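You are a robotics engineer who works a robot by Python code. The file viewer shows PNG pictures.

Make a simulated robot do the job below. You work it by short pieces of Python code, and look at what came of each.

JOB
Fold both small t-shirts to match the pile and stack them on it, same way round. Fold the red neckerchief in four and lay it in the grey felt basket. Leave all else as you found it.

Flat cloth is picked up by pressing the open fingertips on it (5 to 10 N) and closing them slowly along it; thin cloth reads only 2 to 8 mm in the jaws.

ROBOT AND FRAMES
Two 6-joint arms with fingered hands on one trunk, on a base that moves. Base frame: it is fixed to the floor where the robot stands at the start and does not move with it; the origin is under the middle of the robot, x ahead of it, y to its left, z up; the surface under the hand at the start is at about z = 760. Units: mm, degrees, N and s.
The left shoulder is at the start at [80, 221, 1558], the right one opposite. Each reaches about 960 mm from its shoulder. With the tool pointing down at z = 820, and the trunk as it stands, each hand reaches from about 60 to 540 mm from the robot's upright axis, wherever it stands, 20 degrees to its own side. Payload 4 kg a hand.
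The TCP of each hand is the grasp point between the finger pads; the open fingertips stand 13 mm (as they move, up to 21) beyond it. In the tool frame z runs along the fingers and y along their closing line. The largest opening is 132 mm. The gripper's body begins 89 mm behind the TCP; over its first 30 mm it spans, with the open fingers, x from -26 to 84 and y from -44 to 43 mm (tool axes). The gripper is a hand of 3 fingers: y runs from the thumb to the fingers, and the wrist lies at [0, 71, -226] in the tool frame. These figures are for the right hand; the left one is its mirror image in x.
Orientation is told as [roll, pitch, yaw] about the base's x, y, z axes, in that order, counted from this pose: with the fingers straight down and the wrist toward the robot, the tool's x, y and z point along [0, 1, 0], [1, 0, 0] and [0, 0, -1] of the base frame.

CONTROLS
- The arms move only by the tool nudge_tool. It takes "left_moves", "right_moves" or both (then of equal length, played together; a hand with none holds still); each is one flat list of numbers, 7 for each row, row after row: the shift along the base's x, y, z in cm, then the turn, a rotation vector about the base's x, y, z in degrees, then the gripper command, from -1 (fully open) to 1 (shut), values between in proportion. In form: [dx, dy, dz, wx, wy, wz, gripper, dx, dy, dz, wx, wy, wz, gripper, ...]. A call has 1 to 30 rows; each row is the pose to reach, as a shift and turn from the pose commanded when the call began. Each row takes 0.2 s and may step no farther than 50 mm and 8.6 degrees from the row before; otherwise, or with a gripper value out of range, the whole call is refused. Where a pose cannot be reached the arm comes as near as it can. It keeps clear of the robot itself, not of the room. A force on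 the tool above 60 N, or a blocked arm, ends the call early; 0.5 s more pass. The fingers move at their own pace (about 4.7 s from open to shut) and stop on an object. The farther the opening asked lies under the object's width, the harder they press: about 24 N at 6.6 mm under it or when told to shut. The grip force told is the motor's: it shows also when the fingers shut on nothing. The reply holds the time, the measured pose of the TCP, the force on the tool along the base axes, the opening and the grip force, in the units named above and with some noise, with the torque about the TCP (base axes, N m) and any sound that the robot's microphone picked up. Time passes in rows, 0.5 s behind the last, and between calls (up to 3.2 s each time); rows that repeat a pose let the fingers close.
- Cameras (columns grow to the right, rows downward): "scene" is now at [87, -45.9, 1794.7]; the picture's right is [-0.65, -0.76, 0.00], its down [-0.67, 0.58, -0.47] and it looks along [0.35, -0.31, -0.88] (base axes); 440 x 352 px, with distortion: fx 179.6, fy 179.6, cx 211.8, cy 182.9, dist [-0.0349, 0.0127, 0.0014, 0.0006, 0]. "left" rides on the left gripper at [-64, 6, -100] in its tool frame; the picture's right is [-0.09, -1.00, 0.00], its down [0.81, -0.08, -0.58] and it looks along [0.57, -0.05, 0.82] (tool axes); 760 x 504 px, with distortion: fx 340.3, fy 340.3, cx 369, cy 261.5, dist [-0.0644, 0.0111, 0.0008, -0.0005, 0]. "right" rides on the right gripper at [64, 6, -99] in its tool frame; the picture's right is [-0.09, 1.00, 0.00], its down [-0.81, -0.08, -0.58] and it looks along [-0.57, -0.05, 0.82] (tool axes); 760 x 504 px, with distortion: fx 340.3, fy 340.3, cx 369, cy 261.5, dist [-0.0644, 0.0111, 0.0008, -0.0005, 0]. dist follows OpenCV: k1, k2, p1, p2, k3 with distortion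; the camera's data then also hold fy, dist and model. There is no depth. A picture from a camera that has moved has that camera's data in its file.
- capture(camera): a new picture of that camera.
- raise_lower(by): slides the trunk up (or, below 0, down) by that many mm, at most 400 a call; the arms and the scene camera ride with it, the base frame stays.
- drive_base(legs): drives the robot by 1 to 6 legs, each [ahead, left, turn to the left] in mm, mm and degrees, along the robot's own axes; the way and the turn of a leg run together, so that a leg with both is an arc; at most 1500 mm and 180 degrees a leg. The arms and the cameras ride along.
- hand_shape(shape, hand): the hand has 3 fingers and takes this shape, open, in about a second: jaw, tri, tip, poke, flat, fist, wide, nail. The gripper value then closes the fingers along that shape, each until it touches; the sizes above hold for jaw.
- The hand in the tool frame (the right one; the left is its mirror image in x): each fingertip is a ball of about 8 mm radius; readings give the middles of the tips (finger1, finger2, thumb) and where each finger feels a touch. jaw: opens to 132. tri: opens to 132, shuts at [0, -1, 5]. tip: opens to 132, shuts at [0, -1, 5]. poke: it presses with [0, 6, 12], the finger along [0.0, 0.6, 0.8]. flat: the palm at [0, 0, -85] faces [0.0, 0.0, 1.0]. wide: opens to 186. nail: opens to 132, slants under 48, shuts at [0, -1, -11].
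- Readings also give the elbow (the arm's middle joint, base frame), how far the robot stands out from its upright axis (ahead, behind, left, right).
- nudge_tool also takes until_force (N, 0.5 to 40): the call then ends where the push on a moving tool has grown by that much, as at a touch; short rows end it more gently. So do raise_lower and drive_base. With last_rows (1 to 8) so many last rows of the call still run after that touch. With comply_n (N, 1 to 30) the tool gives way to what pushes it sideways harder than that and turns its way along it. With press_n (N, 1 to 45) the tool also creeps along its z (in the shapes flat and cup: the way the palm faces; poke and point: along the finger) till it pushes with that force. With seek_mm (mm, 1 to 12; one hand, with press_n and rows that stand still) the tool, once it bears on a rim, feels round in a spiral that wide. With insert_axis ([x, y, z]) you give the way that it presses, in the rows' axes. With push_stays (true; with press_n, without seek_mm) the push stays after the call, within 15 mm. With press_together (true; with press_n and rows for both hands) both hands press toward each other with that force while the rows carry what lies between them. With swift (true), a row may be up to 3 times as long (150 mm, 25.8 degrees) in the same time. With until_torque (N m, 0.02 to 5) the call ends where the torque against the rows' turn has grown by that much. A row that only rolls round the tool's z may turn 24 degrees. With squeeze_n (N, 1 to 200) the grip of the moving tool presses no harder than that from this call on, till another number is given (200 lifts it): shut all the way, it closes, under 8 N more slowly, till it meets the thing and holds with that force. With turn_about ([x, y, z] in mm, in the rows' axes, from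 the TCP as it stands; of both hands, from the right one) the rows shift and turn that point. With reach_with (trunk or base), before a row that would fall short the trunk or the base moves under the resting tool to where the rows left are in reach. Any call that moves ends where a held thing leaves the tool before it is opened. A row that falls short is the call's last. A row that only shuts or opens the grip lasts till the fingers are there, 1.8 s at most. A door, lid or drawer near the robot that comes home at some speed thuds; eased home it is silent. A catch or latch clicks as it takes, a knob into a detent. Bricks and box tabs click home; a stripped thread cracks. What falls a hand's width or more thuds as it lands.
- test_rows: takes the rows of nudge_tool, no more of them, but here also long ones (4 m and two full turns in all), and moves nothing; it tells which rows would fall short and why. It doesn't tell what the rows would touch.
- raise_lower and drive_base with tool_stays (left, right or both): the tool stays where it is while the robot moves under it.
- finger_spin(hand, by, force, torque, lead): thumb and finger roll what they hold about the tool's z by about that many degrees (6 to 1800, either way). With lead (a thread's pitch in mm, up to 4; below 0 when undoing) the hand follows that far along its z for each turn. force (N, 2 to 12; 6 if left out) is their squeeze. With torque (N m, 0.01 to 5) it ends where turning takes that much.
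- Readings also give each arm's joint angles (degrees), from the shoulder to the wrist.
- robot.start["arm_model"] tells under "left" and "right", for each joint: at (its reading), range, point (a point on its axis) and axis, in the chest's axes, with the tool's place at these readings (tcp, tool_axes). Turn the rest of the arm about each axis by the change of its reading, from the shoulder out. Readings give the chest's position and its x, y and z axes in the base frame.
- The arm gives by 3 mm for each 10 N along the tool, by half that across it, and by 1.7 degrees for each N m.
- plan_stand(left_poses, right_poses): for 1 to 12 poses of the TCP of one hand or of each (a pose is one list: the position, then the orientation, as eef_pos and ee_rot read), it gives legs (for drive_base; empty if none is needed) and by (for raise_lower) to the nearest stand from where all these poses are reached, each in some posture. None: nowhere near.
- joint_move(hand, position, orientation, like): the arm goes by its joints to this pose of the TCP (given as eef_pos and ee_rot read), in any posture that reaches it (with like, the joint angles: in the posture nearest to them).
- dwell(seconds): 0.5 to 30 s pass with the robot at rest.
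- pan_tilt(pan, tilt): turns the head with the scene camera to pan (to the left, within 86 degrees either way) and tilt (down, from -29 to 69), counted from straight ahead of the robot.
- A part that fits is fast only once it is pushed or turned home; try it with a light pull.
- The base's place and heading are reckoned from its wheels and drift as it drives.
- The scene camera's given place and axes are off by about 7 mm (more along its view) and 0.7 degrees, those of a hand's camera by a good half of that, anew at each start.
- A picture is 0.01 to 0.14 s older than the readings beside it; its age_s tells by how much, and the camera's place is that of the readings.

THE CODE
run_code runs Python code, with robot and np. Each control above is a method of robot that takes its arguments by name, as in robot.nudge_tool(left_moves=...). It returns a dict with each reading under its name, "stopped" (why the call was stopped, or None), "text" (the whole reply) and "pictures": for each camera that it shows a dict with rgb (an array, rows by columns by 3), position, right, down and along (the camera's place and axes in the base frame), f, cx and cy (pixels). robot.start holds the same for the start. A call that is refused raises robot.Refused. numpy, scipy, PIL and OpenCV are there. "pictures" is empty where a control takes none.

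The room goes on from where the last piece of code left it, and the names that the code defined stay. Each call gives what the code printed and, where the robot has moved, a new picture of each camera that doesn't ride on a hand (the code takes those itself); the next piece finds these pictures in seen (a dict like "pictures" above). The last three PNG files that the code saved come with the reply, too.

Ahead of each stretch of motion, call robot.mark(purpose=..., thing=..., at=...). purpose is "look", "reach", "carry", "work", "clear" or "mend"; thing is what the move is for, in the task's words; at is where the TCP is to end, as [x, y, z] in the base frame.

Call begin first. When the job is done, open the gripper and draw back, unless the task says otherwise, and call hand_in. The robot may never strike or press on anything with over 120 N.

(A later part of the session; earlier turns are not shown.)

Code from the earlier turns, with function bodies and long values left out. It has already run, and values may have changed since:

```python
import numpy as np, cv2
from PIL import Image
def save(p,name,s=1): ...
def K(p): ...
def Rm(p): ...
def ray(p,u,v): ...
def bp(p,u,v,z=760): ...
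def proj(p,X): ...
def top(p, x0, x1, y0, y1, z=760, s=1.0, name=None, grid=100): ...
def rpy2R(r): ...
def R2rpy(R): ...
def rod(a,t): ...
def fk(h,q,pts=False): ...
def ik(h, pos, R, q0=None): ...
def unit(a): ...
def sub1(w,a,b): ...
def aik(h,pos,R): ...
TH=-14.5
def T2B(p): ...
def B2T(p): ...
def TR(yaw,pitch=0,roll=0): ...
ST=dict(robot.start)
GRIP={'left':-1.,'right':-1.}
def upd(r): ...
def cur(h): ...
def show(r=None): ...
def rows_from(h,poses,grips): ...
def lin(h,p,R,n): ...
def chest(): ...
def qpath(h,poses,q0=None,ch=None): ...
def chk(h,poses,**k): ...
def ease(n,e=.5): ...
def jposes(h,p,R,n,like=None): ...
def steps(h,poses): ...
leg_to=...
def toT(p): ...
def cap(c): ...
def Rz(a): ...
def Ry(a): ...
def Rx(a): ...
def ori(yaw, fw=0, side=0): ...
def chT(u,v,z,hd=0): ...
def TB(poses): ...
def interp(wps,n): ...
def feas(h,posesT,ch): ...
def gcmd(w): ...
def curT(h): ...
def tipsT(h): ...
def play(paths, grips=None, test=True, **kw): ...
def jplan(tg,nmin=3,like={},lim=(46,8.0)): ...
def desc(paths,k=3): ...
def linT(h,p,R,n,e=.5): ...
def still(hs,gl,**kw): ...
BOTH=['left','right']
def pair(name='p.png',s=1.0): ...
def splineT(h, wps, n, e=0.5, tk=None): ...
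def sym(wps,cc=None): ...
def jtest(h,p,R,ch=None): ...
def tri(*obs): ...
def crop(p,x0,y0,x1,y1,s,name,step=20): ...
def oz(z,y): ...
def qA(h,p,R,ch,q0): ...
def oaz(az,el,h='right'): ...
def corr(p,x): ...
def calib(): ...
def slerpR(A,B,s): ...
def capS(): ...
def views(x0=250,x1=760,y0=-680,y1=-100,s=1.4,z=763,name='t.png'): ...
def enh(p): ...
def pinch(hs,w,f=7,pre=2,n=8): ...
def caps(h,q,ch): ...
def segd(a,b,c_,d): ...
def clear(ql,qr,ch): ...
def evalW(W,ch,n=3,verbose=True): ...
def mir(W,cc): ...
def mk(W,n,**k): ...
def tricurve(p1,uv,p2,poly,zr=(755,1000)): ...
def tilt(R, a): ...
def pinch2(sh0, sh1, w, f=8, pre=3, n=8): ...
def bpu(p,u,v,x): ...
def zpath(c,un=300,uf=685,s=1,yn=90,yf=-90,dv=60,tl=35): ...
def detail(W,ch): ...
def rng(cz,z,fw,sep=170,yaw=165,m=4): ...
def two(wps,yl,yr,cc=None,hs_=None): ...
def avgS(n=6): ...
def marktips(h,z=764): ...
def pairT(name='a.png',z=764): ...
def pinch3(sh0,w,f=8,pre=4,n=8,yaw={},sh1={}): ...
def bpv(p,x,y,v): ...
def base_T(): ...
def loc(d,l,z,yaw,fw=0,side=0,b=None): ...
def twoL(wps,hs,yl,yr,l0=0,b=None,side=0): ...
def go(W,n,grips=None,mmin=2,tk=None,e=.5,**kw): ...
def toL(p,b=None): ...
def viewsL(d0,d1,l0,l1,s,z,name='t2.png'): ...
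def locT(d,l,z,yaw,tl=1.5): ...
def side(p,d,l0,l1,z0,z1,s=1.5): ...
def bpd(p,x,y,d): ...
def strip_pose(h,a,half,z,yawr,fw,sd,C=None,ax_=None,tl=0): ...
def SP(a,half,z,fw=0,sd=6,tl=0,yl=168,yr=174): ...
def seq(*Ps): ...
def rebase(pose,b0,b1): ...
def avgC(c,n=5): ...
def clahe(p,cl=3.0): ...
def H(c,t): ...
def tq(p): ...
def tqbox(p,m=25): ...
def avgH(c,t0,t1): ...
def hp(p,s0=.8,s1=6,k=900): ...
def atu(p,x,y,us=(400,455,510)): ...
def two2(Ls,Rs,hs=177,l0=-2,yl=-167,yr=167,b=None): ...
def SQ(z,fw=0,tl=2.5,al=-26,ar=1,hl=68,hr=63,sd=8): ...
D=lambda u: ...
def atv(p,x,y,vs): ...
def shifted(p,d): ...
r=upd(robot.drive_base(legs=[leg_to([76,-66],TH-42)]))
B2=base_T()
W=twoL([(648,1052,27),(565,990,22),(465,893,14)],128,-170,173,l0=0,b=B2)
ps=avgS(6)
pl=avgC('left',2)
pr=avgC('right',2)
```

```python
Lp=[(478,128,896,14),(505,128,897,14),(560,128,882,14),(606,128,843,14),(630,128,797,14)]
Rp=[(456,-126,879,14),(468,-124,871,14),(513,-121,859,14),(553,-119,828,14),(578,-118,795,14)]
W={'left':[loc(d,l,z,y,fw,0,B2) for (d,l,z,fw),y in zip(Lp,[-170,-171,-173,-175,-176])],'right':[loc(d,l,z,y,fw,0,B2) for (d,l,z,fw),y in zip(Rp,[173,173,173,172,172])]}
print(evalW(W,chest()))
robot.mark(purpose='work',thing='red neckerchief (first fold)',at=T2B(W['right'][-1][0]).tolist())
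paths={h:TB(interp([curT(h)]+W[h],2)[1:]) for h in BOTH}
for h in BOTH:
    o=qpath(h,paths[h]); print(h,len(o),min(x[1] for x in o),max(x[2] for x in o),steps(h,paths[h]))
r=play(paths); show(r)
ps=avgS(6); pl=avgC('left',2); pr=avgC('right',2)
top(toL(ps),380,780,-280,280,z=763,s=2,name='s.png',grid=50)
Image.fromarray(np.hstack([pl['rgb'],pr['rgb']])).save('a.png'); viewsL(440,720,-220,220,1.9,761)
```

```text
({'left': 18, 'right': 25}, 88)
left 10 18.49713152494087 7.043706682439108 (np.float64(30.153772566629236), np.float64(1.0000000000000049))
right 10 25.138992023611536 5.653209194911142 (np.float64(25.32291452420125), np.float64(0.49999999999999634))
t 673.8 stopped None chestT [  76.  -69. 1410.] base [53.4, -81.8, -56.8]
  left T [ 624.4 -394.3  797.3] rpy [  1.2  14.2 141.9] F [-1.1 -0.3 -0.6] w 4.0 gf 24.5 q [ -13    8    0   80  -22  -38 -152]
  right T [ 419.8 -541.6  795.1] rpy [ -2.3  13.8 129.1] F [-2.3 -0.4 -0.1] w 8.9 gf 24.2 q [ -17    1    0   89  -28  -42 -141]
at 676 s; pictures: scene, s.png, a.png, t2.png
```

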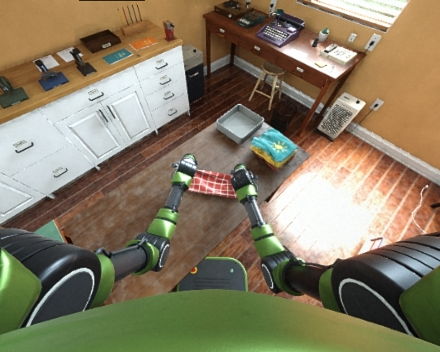

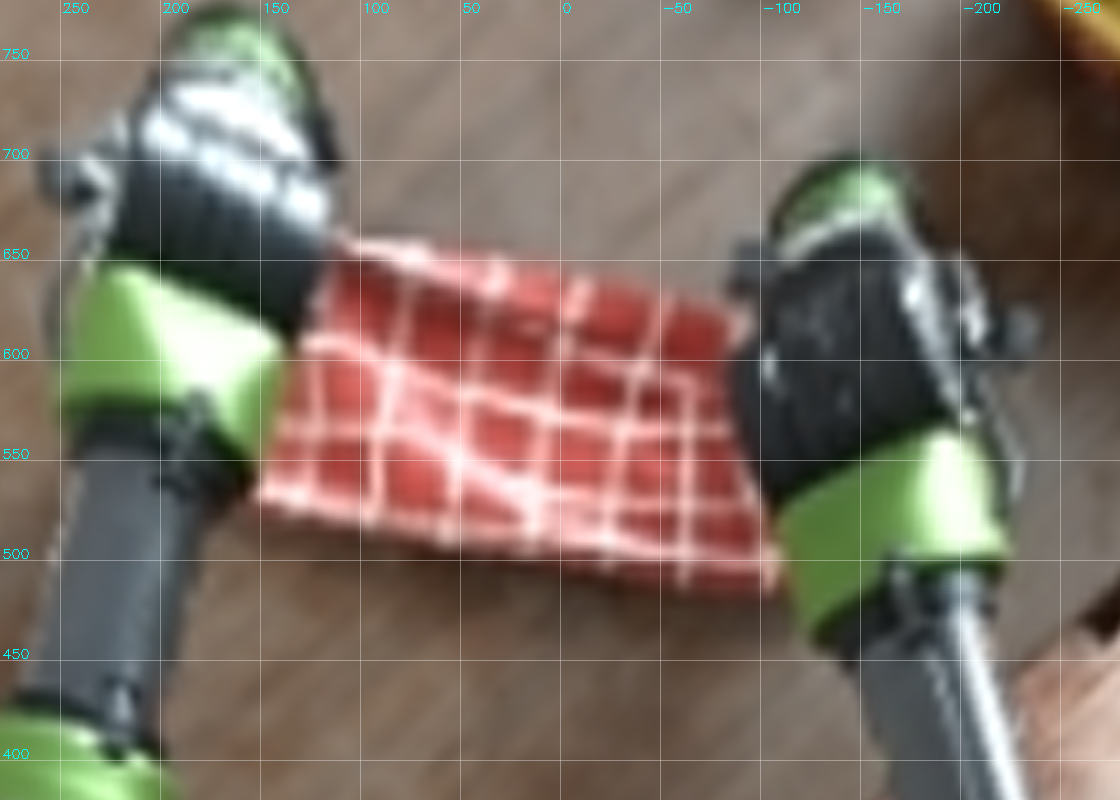

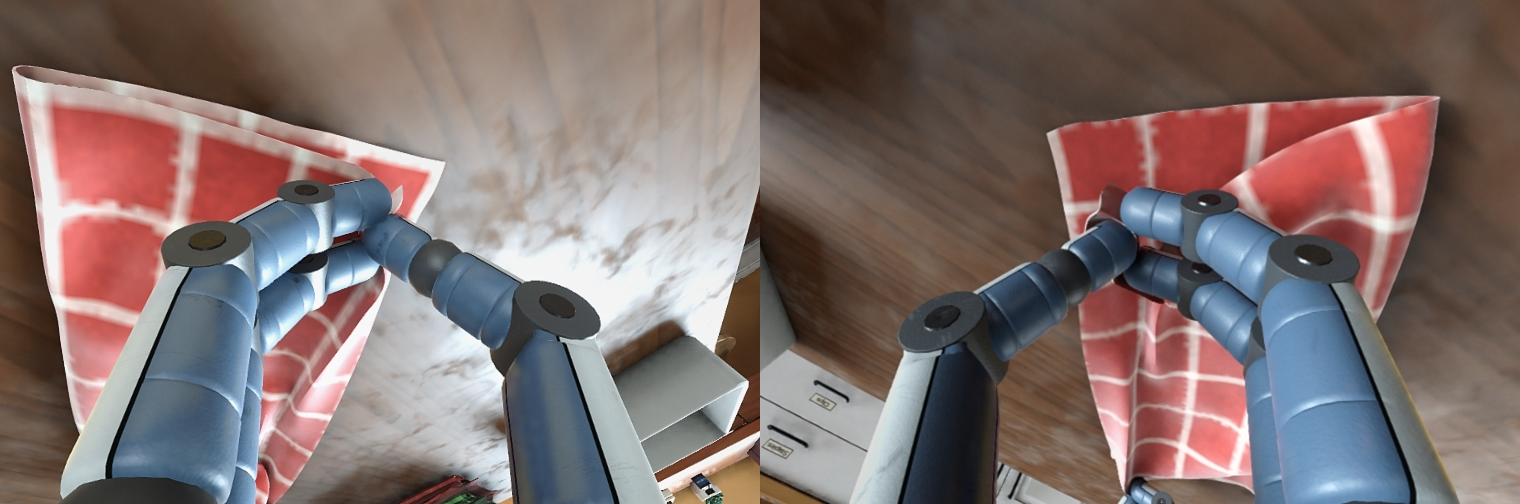

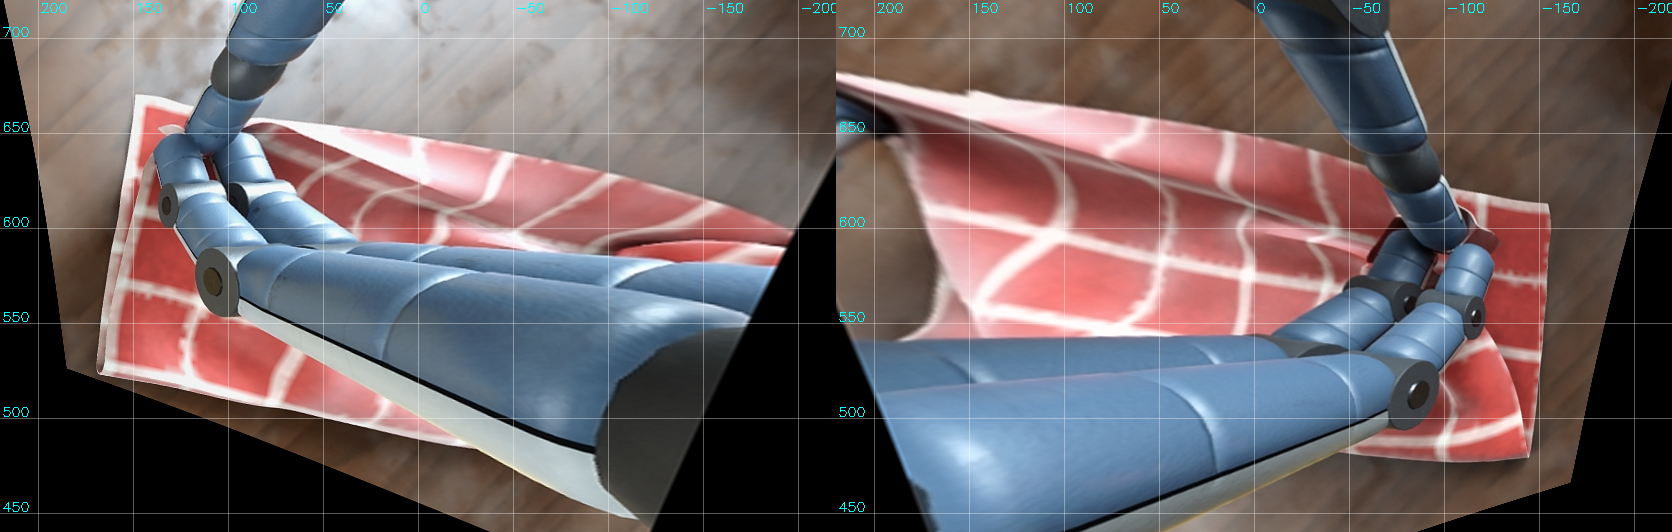

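```python
Lp=[(635,129,786,14),(637,130,784,14),(638,130,785,14),(642,133,800,12),(645,140,830,8),(640,146,860,5)]
Rp=[(581,-119,786,14),(583,-120,784,14),(584,-121,785,14),(588,-126,800,12),(592,-134,830,8),(590,-142,860,5)]
W={'left':[loc(d,l,z,-175,fw,0,B2) for d,l,z,fw in Lp],'right':[loc(d,l,z,172,fw,0,B2) for d,l,z,fw in Rp]}
print(evalW(W,chest()))
robot.mark(purpose='clear',thing='red neckerchief',at=T2B(W['right'][-1][0]).tolist())
r=play({h:TB(W[h]) for h in BOTH},{h:[gcmd(x) for x in (14,22,30,36,40,40)] for h in BOTH}); show(r)
ps=avgS(6); pl=avgC('left',2); pr=avgC('right',2)
Image.fromarray(np.hstack([pl['rgb'],pr['rgb']])).save('a.png'); viewsL(440,720,-220,220,1.9,761)
```

```text
({'left': 10, 'right': 15}, 93)
t 678.0 stopped None chestT [  76.  -69. 1410.] base [53.4, -81.8, -56.8]
  left T [ 644.2 -389.2  860.5] rpy [  0.5   4.9 142.5] F [-0.8 -0.2 -1.2] w 38.6 gf 0.0 q [ -10   15    0   86  -12  -57 -163]
  right T [ 412.7 -568.   859.9] rpy [ -0.6   5.2 129.8] F [-0.5 -0.3 -0.8] w 38.9 gf 0.1 q [ -12    7    0   96  -16  -60 -157]
at 678 s; pictures: scene, a.png, t2.png
```

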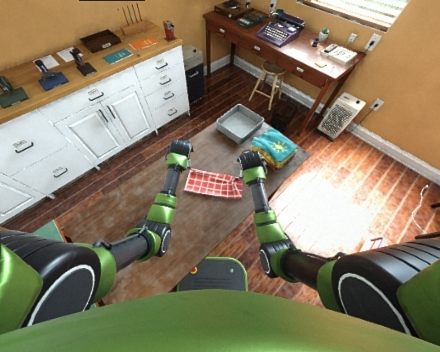

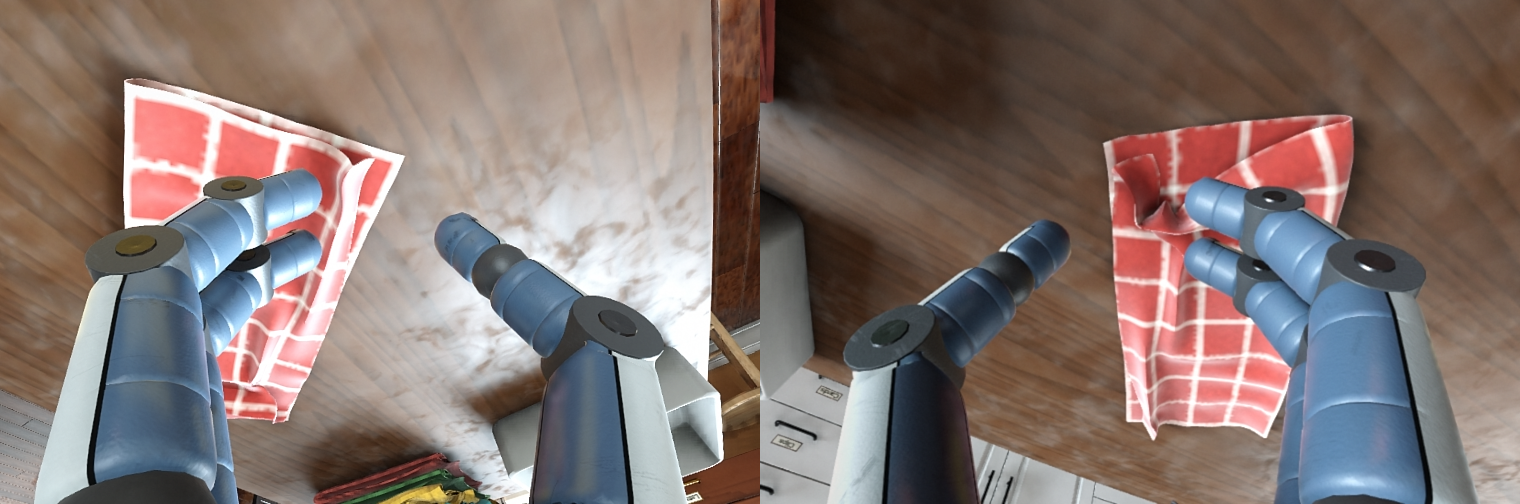

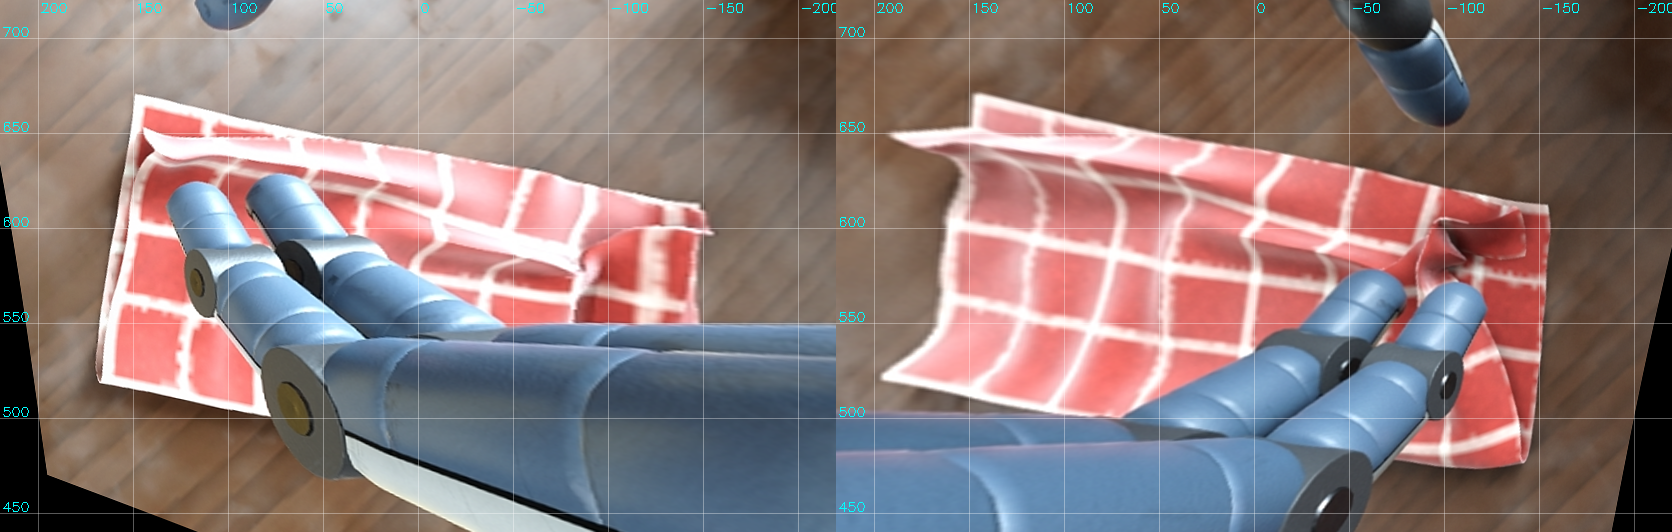

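```python
pr=avgC('right',6); pl=avgC('left',4); ps=avgS(10)
crop(pr,330,100,610,330,5,'a.png'); crop(pl,200,290,340,440,6,'b.png'); top(toL(ps),420,720,-220,220,z=763,s=2.6,name='s.png',grid=50)
plL,prL=toL(pl),toL(pr)
print('corner tip',tri((plL,273,424),(prL,392,153)),'left corner',tri((plL,373,158),(prL,393,440)))
```

```text
corner tip (array([ 591.7, -144.9,  766.4]), [6.7, 6.7]) left corner (array([645. , 152.1, 781.3]), [4.1, 4.1])
at 678 s; pictures: a.png, b.png, s.png
```

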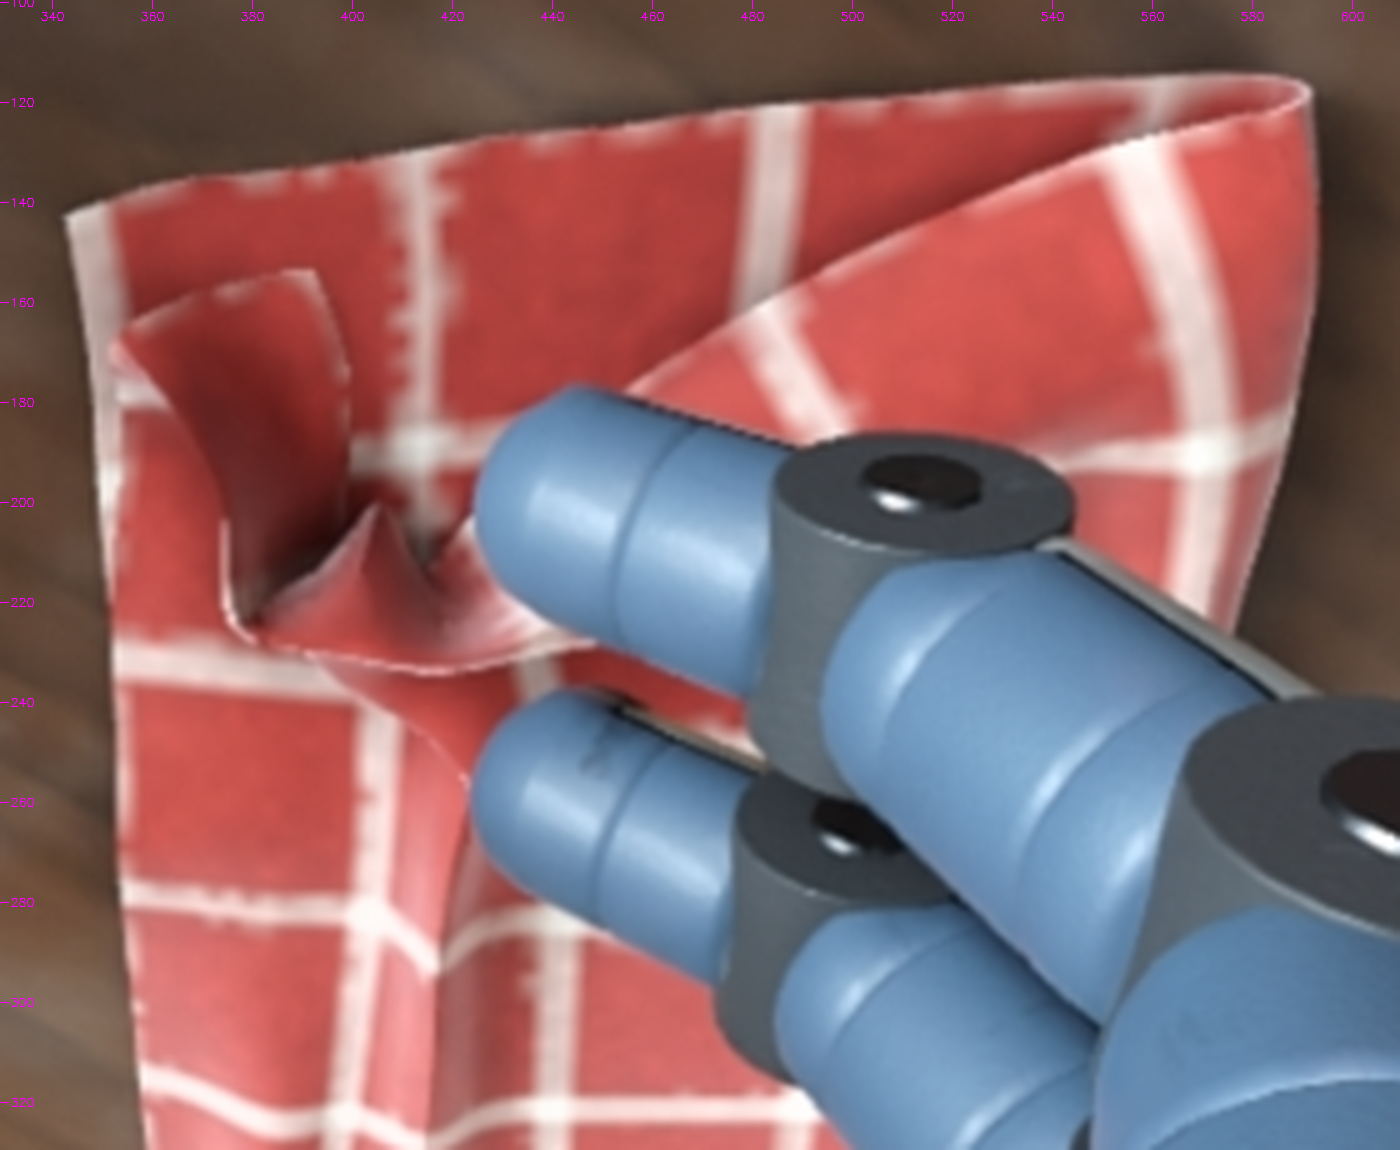

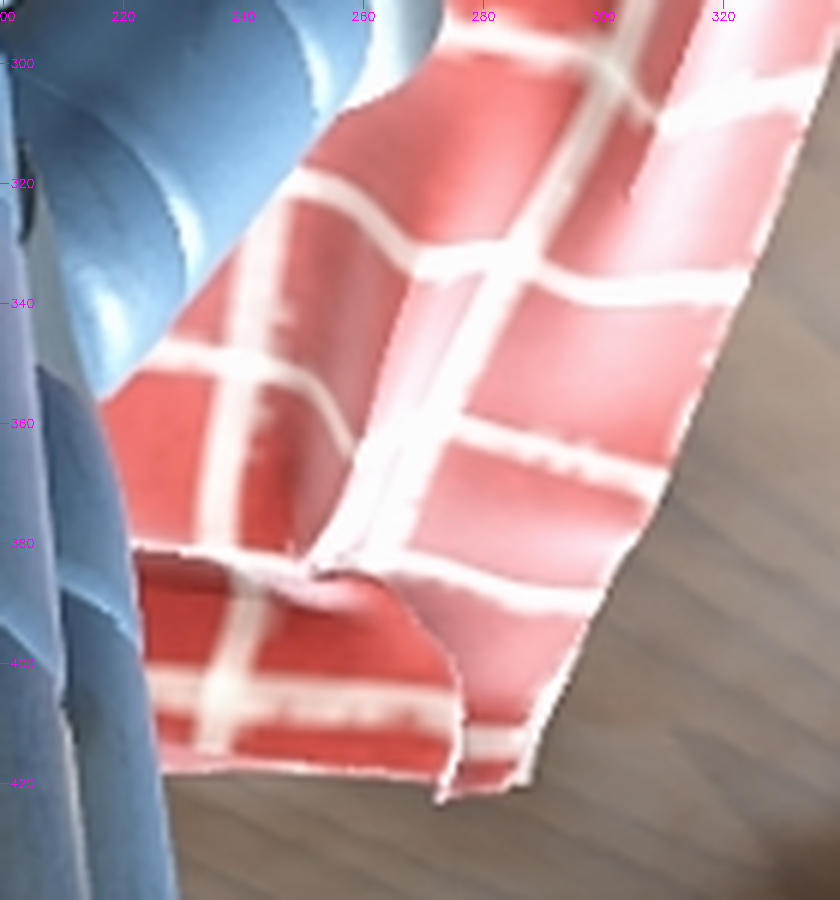

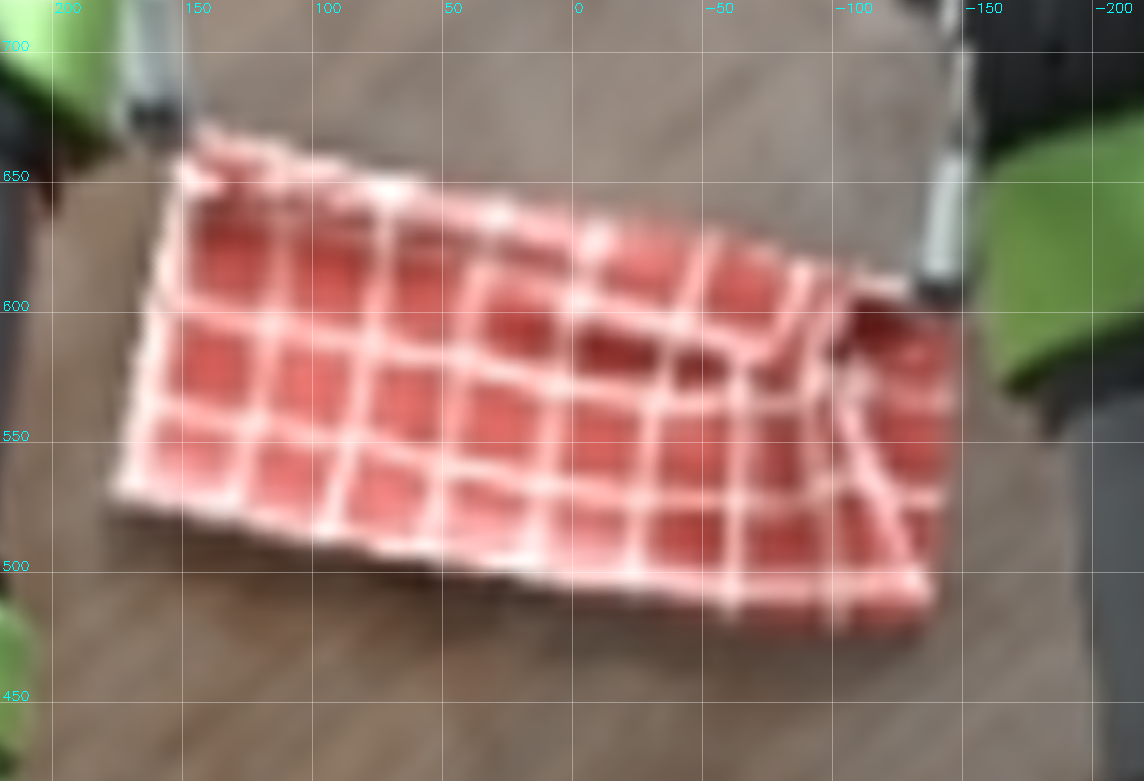

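```python
Cs=loc(567,5,760,0,b=B2)[0]; ax=B2[2]+90-9.1; print(Cs,ax)
bM=(72,-726,36); ch=chT(bM[0],bM[1],1410,bM[2])
for half,sd in [(56,10),(56,11),(57,11)]:
    print(half,sd,evalW(seq(SP(0,half,765,0,sd,3,172,168),SP(0,half,880,5,sd,0,172,168),SP(30,half,1010,15,sd,0,172,168)),ch))
pre=SP(-10,72,880,3,9,0,172,168)
W={h:[rebase(pre[h],bM,base_T())] for h in BOTH}
print(evalW({h:[curT(h)]+W[h] for h in W},chest()))
robot.mark(purpose='reach',thing='red neckerchief (both edges at the middle)',at=T2B(SP(0,56,772)['right'][0]).tolist())
go(W,7,grips={h:gcmd(36) for h in BOTH})
r=upd(robot.drive_base(legs=[leg_to(bM[:2],TH+bM[2])])); show(r); print(base_T())
pl=avgC('left',2); pr=avgC('right',2); ps=avgS(); bS=(Cs[0],Cs[1],ax)
Image.fromarray(np.hstack([top(toL(p,bS),-190,190,-120,120,z=762,s=2.5,grid=50) for p in [pl,ps,pr]])).save('b.png'); pair('a.png')
```

```text
[ 494.91606175 -443.72412445  760.        ] 38.6
56 10 ({'left': 26, 'right': 24}, 6)
56 11 ({'left': 26, 'right': 24}, 13)
57 11 ({'left': 26, 'right': 24}, 15)
({'left': 10, 'right': 15}, 39)
left min margin 11 max step 4 end q [ -25.   -2.    0.  109.  -18.  -69. -141.]
right min margin 15 max step 3 end q [ -17.   -3.    0.  111.  -11.  -67. -150.]
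  rows 7 steps [31.1  1.9]
t 679.9 stopped None chestT [  75.  -68. 1410.] base [53.4, -81.8, -56.8]
  left T [ 472.5 -360.9  879.8] rpy [  8.9   1.7 148.9] F [-0.1 -0.  -0.5] w 35.0 gf 0.1 q [ -25   -2    0  110  -18  -69 -140]
  right T [ 381.2 -472.   879.8] rpy [ -9.3   1.  128.1] F [-0.6 -0.4 -0.3] w 35.0 gf 0.1 q [ -17   -3    0  111  -12  -67 -149]
t 684.0 stopped None chestT [  75. -727. 1410.] base [-110.8, -724.5, 22.8]
  left T [ 436.9 -393.   878.9] rpy [   9.2    1.5 -131.9] F [ 0.3 -0.7 -0.4] w 35.0 gf 0.1 q [ -25   -2    0  110  -18  -69 -140]
  right T [ 529.1 -503.8  879.8] rpy [  -9.2    0.9 -152.7] F [ 0.3 -0.7 -0.4] w 35.0 gf 0.1 q [ -17   -3    0  111  -12  -68 -150]
(np.float64(74.12955438354844), np.float64(-729.1650699031711), 37.3)
at 684 s; pictures: scene, b.png, a.png
```

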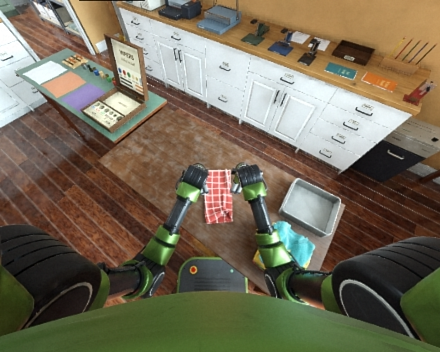

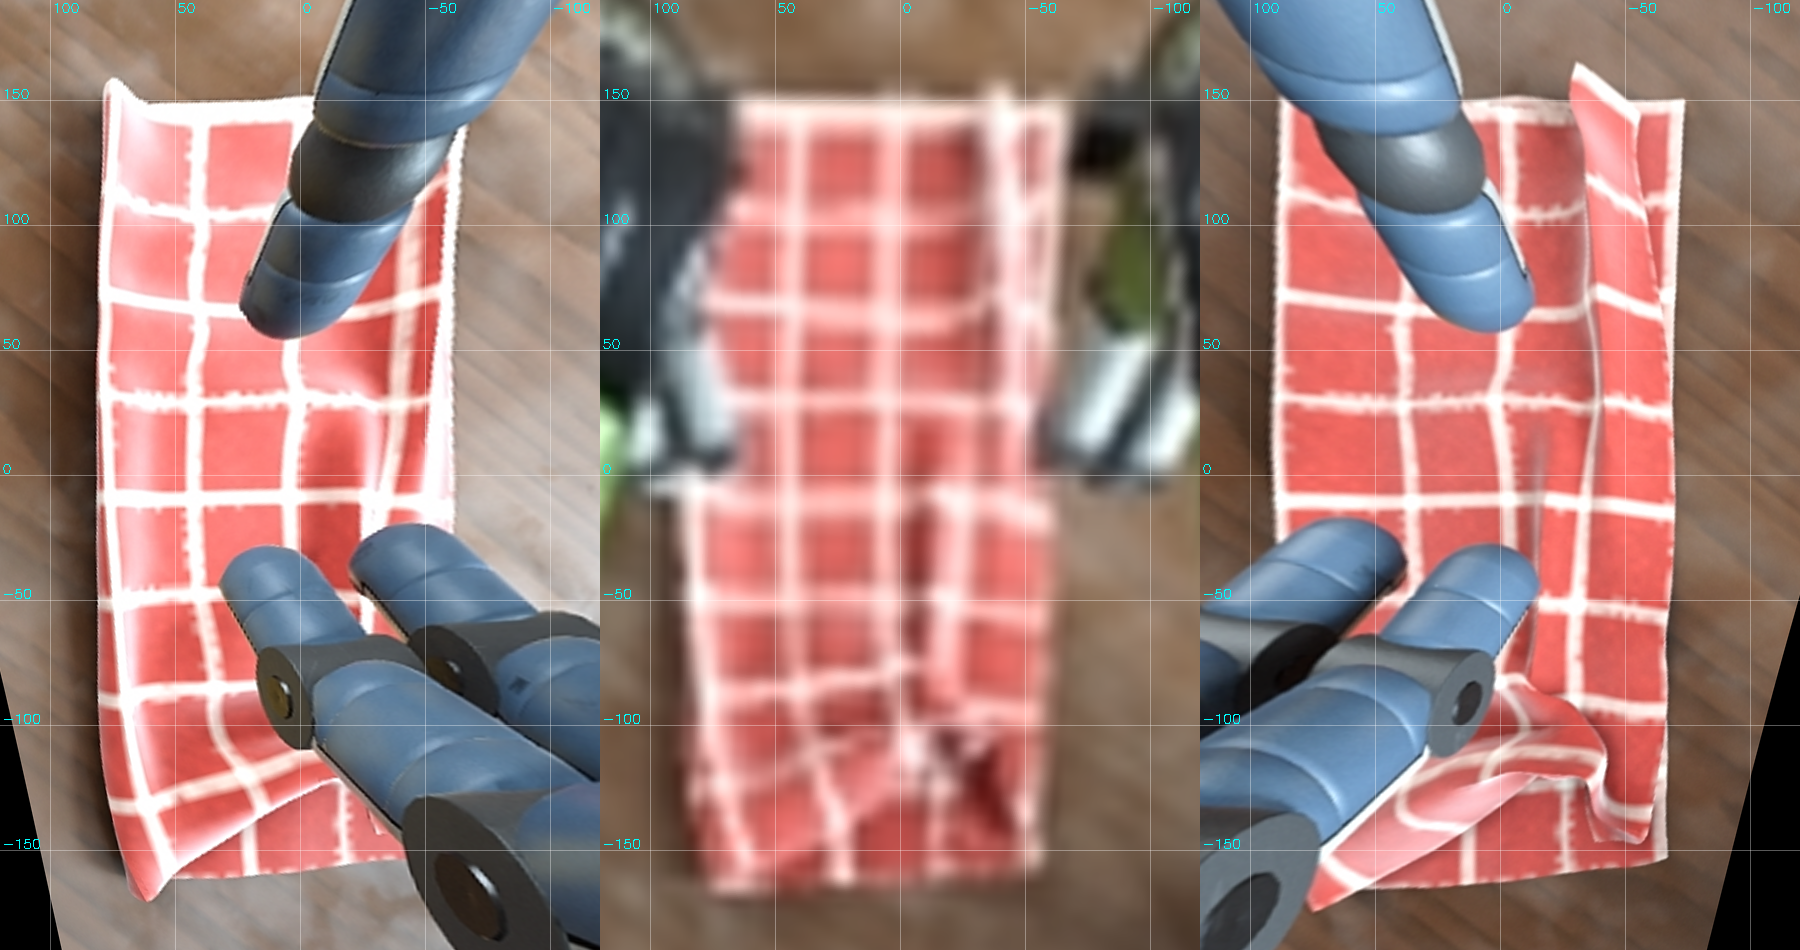

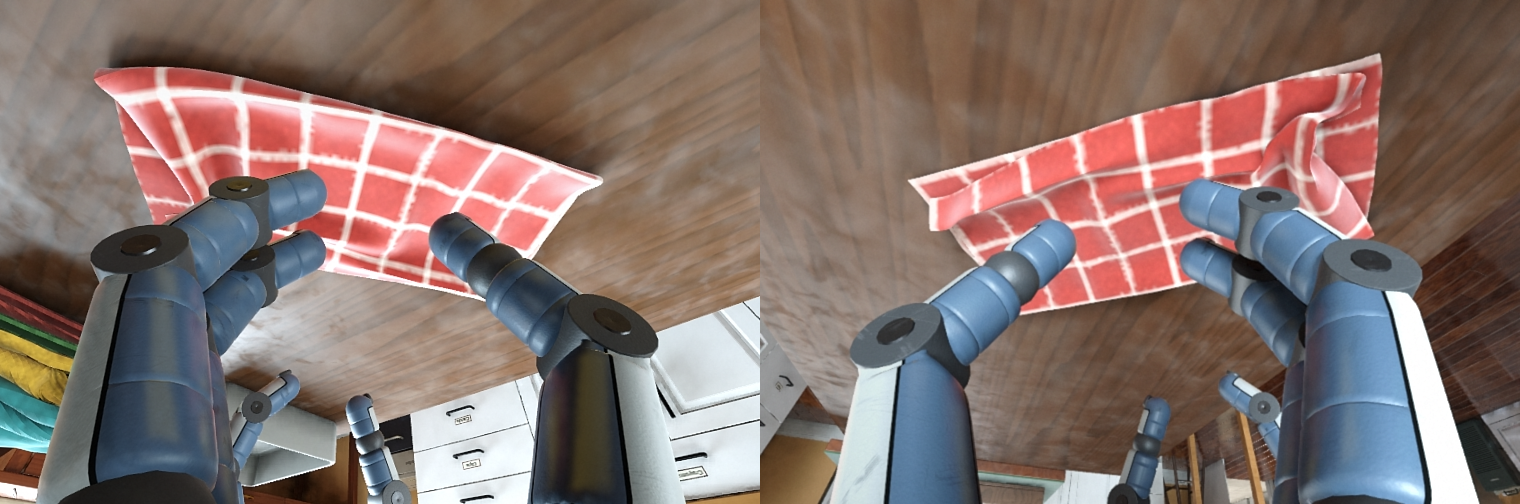

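```python
def SN(z,fw=0,tl=3.3,al=-7,ar=-3,hl=64,hr=51,sd=11): return {'left':strip_pose('left',al,hl,z,172,fw,sd,tl=tl),'right':strip_pose('right',ar,hr,z,169,fw,sd,tl=tl)}
print(evalW(seq(SN(782),SN(764)),chest()))
r=go(seq(SN(782)),6); pairT(z=761); print(tipsT('left').round(1),tipsT('right').round(1))
```

```text
({'left': 31, 'right': 23}, 34)
left min margin 31 max step 4 end q [ -22.    2.    0.   90.  -12.  -57. -141.]
right min margin 22 max step 4 end q [ -16.    1.    0.   91.   -7.  -57. -149.]
  rows 6 steps [20.3  1.4]
t 686.4 stopped None chestT [  76. -728. 1410.] base [-110.8, -724.5, 22.7]
  left T [ 449.4 -399.   782.3] rpy [  10.8   -4.6 -134.1] F [-0.4 -0.4  0.4] w 35.0 gf 0.0 q [ -23    1    0   91  -12  -57 -141]
  right T [ 524.6 -485.6  782.2] rpy [ -10.9   -5.2 -151.7] F [ 0.7 -0.3 -0.6] w 35.0 gf 0.1 q [ -16    1    0   92   -8  -57 -148]
[[ 422.7 -410.6  778. ]
 [ 440.2 -426.4  782.4]
 [ 468.3 -380.4  776.2]] [[ 506.9 -508.2  777.7]
 [ 494.9 -486.5  780.7]
 [ 546.8 -472.   775.7]]
at 686 s; pictures: scene, a.png
```

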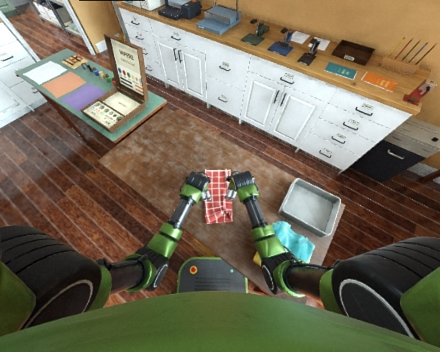

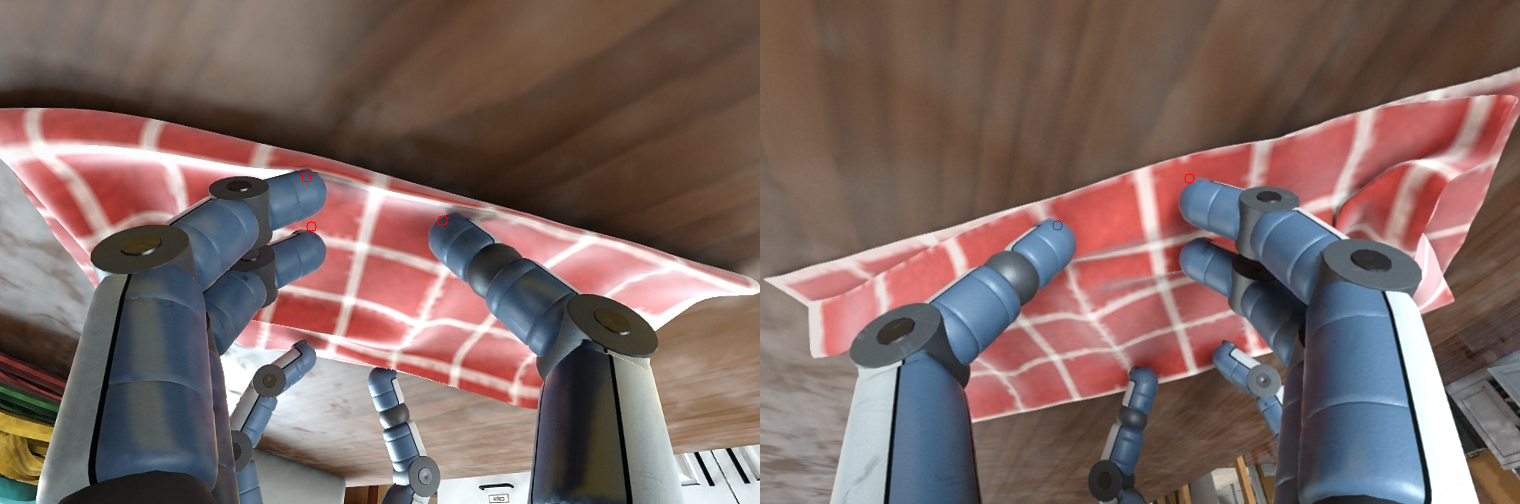

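```python
T_=SN(775,tl=1.6); args={}
for h in BOTH:
    g=[gcmd(35*(1-s)) for s in [0]*5+list(np.arange(1,8)/7)+[1]]
    args[h+'_moves']=rows_from(h,TB([T_[h]]*len(g)),g); GRIP[h]=1.
r=upd(robot.nudge_tool(**args,press_n=8)); show(r)
for h in BOTH: print(ST[h+'_fingertips'],tipsT(h).round(1)[:,2])
pair('a.png')
```

```text
t 691.4 stopped None chestT [  74. -730. 1410.] base [-110.8, -724.5, 22.7]
  left T [ 450.2 -399.3  773.6] rpy [  11.    -3.1 -134.1] F [-1.3 -1.   8.2] w 8.6 gf 23.8 q [ -23    1    0   89  -14  -54 -140]
  right T [ 523.4 -484.4  774.3] rpy [ -10.8   -0.5 -152.4] F [-1.1 -1.1  7.9] w 7.9 gf 23.7 q [ -18   -2    0   92  -12  -51 -144]
[[-12.4, 4.8, 2.6], [12.4, 6.9, 2.2], [0.2, -3.3, -0.1]] [768.9 774.2 773.6]
[[12.3, 6.6, 2.6], [-12.1, 7.0, 2.7], [0.4, -5.0, -0.3]] [769.5 774.  774.5]
at 691 s; pictures: scene, a.png
```

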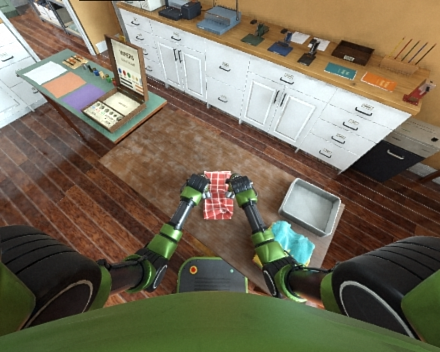

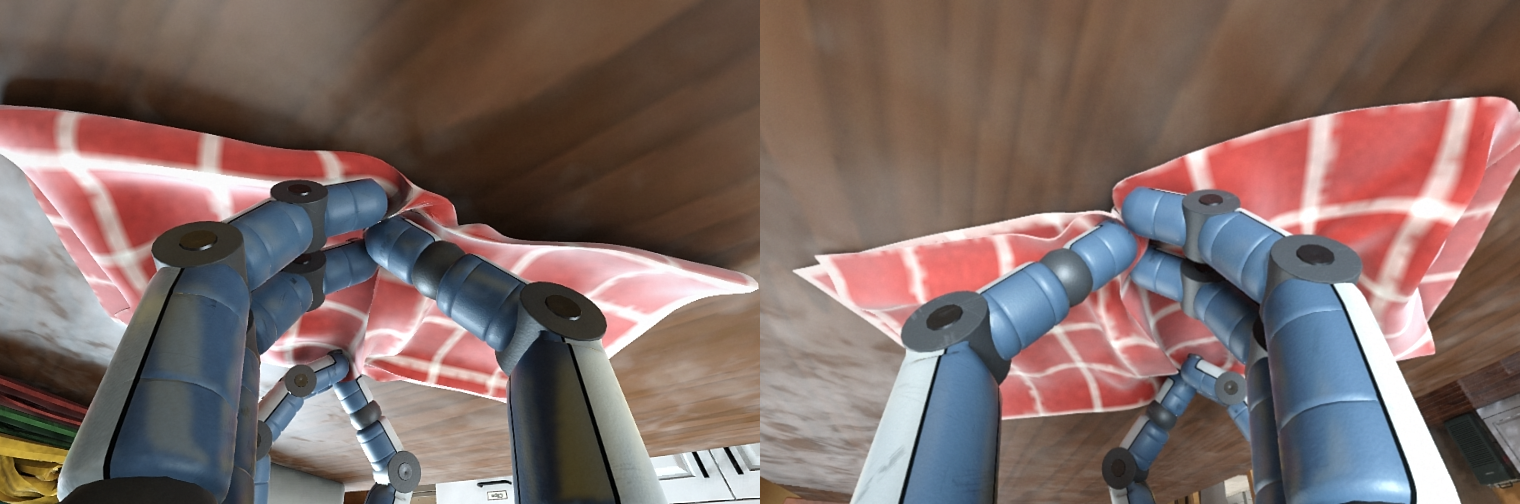

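```python
bB=(76,-682,-14); ch=chT(bB[0],bB[1],1410,bB[2])
def BK(u,z,fw=0,v0=-861,hs=57,sd=11,b=(0,0,1.5),yl=-171,yr=166):
    return {'left':loc(u-710,hs,z,yl,fw,-sd,(710,v0,b[2])),'right':loc(u-710,-hs,z,yr,fw,sd,(710,v0,b[2]))}
print(evalW(seq(BK(760,1020,15),BK(780,910,12),BK(700,850,4),BK(640,795,0)),ch))
car={h:rebase(BK(720,1025,12)[h],bB,base_T()) for h in BOTH}
W={h:[SN(850,2,0)[h],SN(940,7,0,10,10)[h],car[h]] for h in BOTH}
print(evalW(W,chest()),[car[h][0].round() for h in BOTH])
robot.mark(purpose='work',thing='red neckerchief (lift by the middle for the second fold)',at=T2B(car['right'][0]).tolist())
r=go(W,14)
Image.fromarray(np.hstack([avgC(h,2)['rgb'] for h in BOTH])).save('a.png'); ps=avgS(); crop(ps,160,100,280,210,8,'s.png');
```

```text
({'left': 41, 'right': 3}, 14)
({'left': 30, 'right': 8}, 16) [array([ 572., -305., 1025.]), array([ 662., -374., 1025.])]
left min margin 29 max step 4 end q [ -22.   23.    0.   98.  -28.  -78. -133.]
right min margin 8 max step 5 end q [ -11.   26.    0.   94.    2.  -70. -164.]
  rows 14 steps [31.7  2.9]
t 695.3 stopped None chestT [  77. -727. 1410.] base [-110.8, -724.5, 22.7]
  left T [ 572.2 -303.6 1021.2] rpy [  13.1    9.8 -115.8] F [ 0.1 -1.2 -1.4] w 1.0 gf 11.1 q [ -22   22    0  100  -28  -78 -132]
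  right T [ 663.1 -373.9 1021.3] rpy [ -13.6    8.7 -143.5] F [ 0.2 -1.4 -0.4] w 5.0 gf 10.6 q [ -11   25    0   96    2  -70 -164]
at 696 s; pictures: scene, a.png, s.png
```

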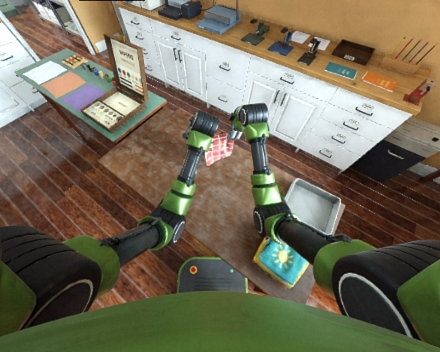

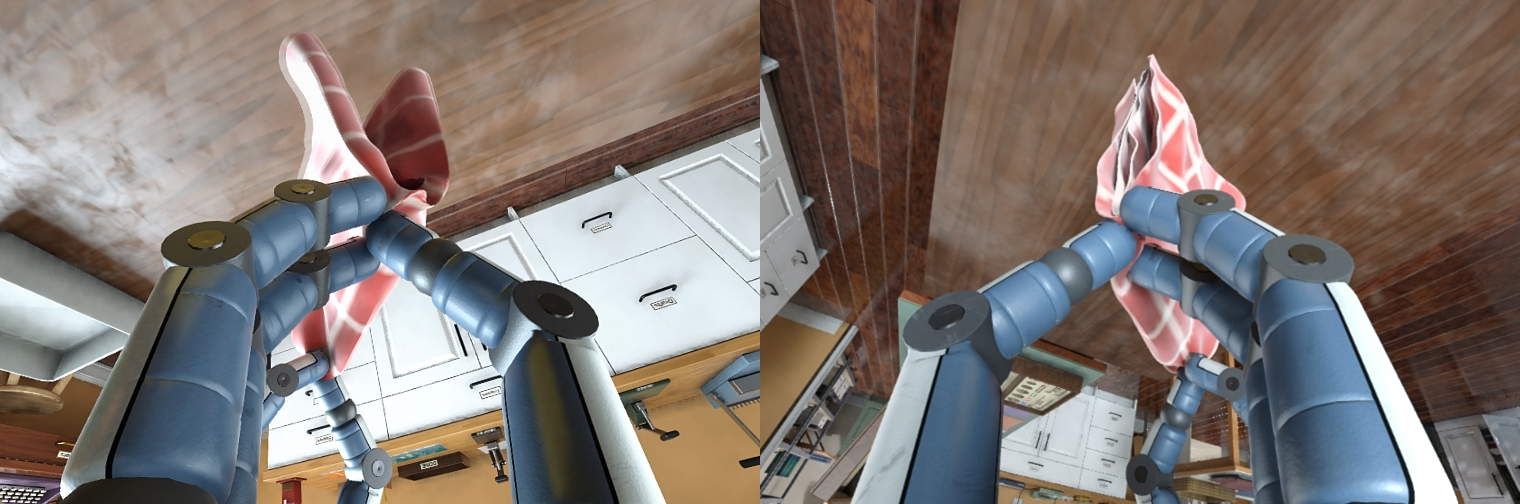

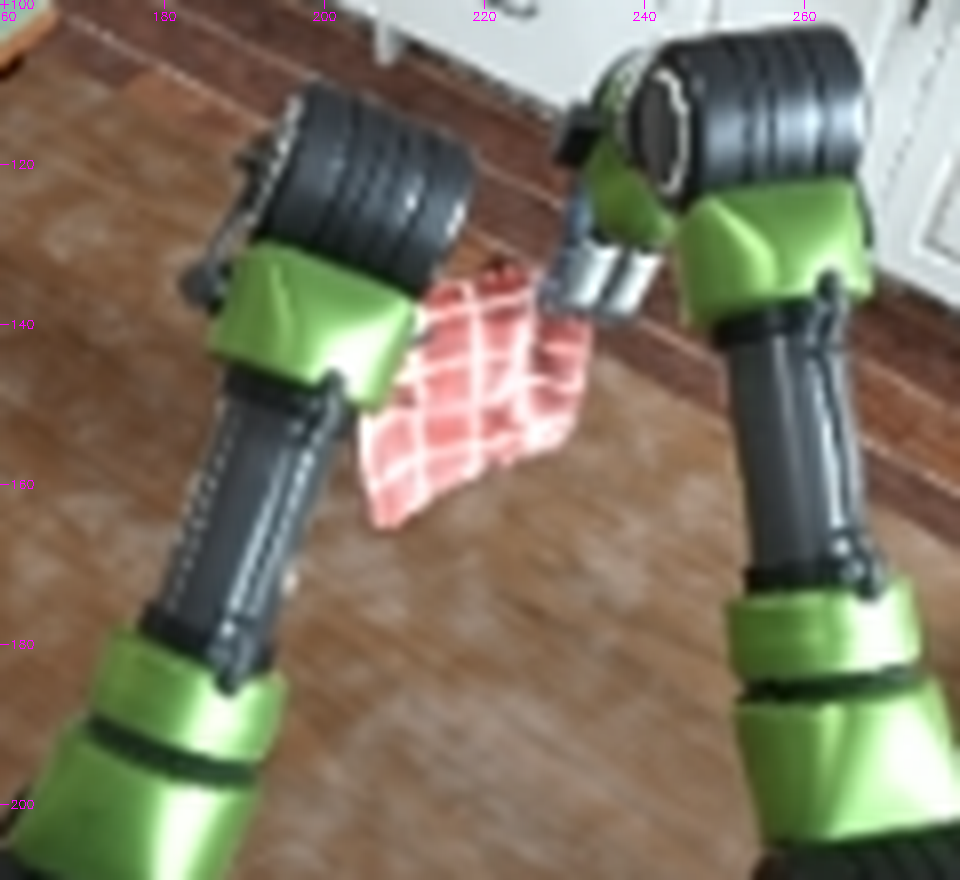

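```python
robot.mark(purpose='carry',thing='red neckerchief (to the grey felt basket)',at=T2B([645,-918,795]).tolist())
r=upd(robot.drive_base(legs=[leg_to(bB[:2],TH+bB[2])])); show(r); print(base_T())
pl=avgC('left',3); pr=avgC('right',3); ps=avgS()
Image.fromarray(np.hstack([pl['rgb'],pr['rgb']])).save('a.png')
Image.fromarray(np.hstack([top(clahe(p,2),540,880,-1020,-700,z=850,s=1.9,grid=50) for p in [pl,ps,pr]])).save('b.png')
```

```text
t 698.2 stopped None chestT [  80. -684. 1410.] base [-98.1, -678.9, -28.6]
  left T [ 720.2 -803.9 1020.4] rpy [  13.     9.8 -166.9] F [-0.5 -1.1 -1.2] w 1.0 gf 10.5 q [ -22   22    0  100  -28  -78 -132]
  right T [ 722.2 -918.7 1021.4] rpy [-13.7   8.8 165.4] F [-0.4 -1.  -0.2] w 3.6 gf 11.0 q [ -11   25    0   96    2  -70 -164]
(np.float64(75.00770123146789), np.float64(-681.8377114504381), -14.100000000000001)
at 701 s; pictures: scene, a.png, b.png
```

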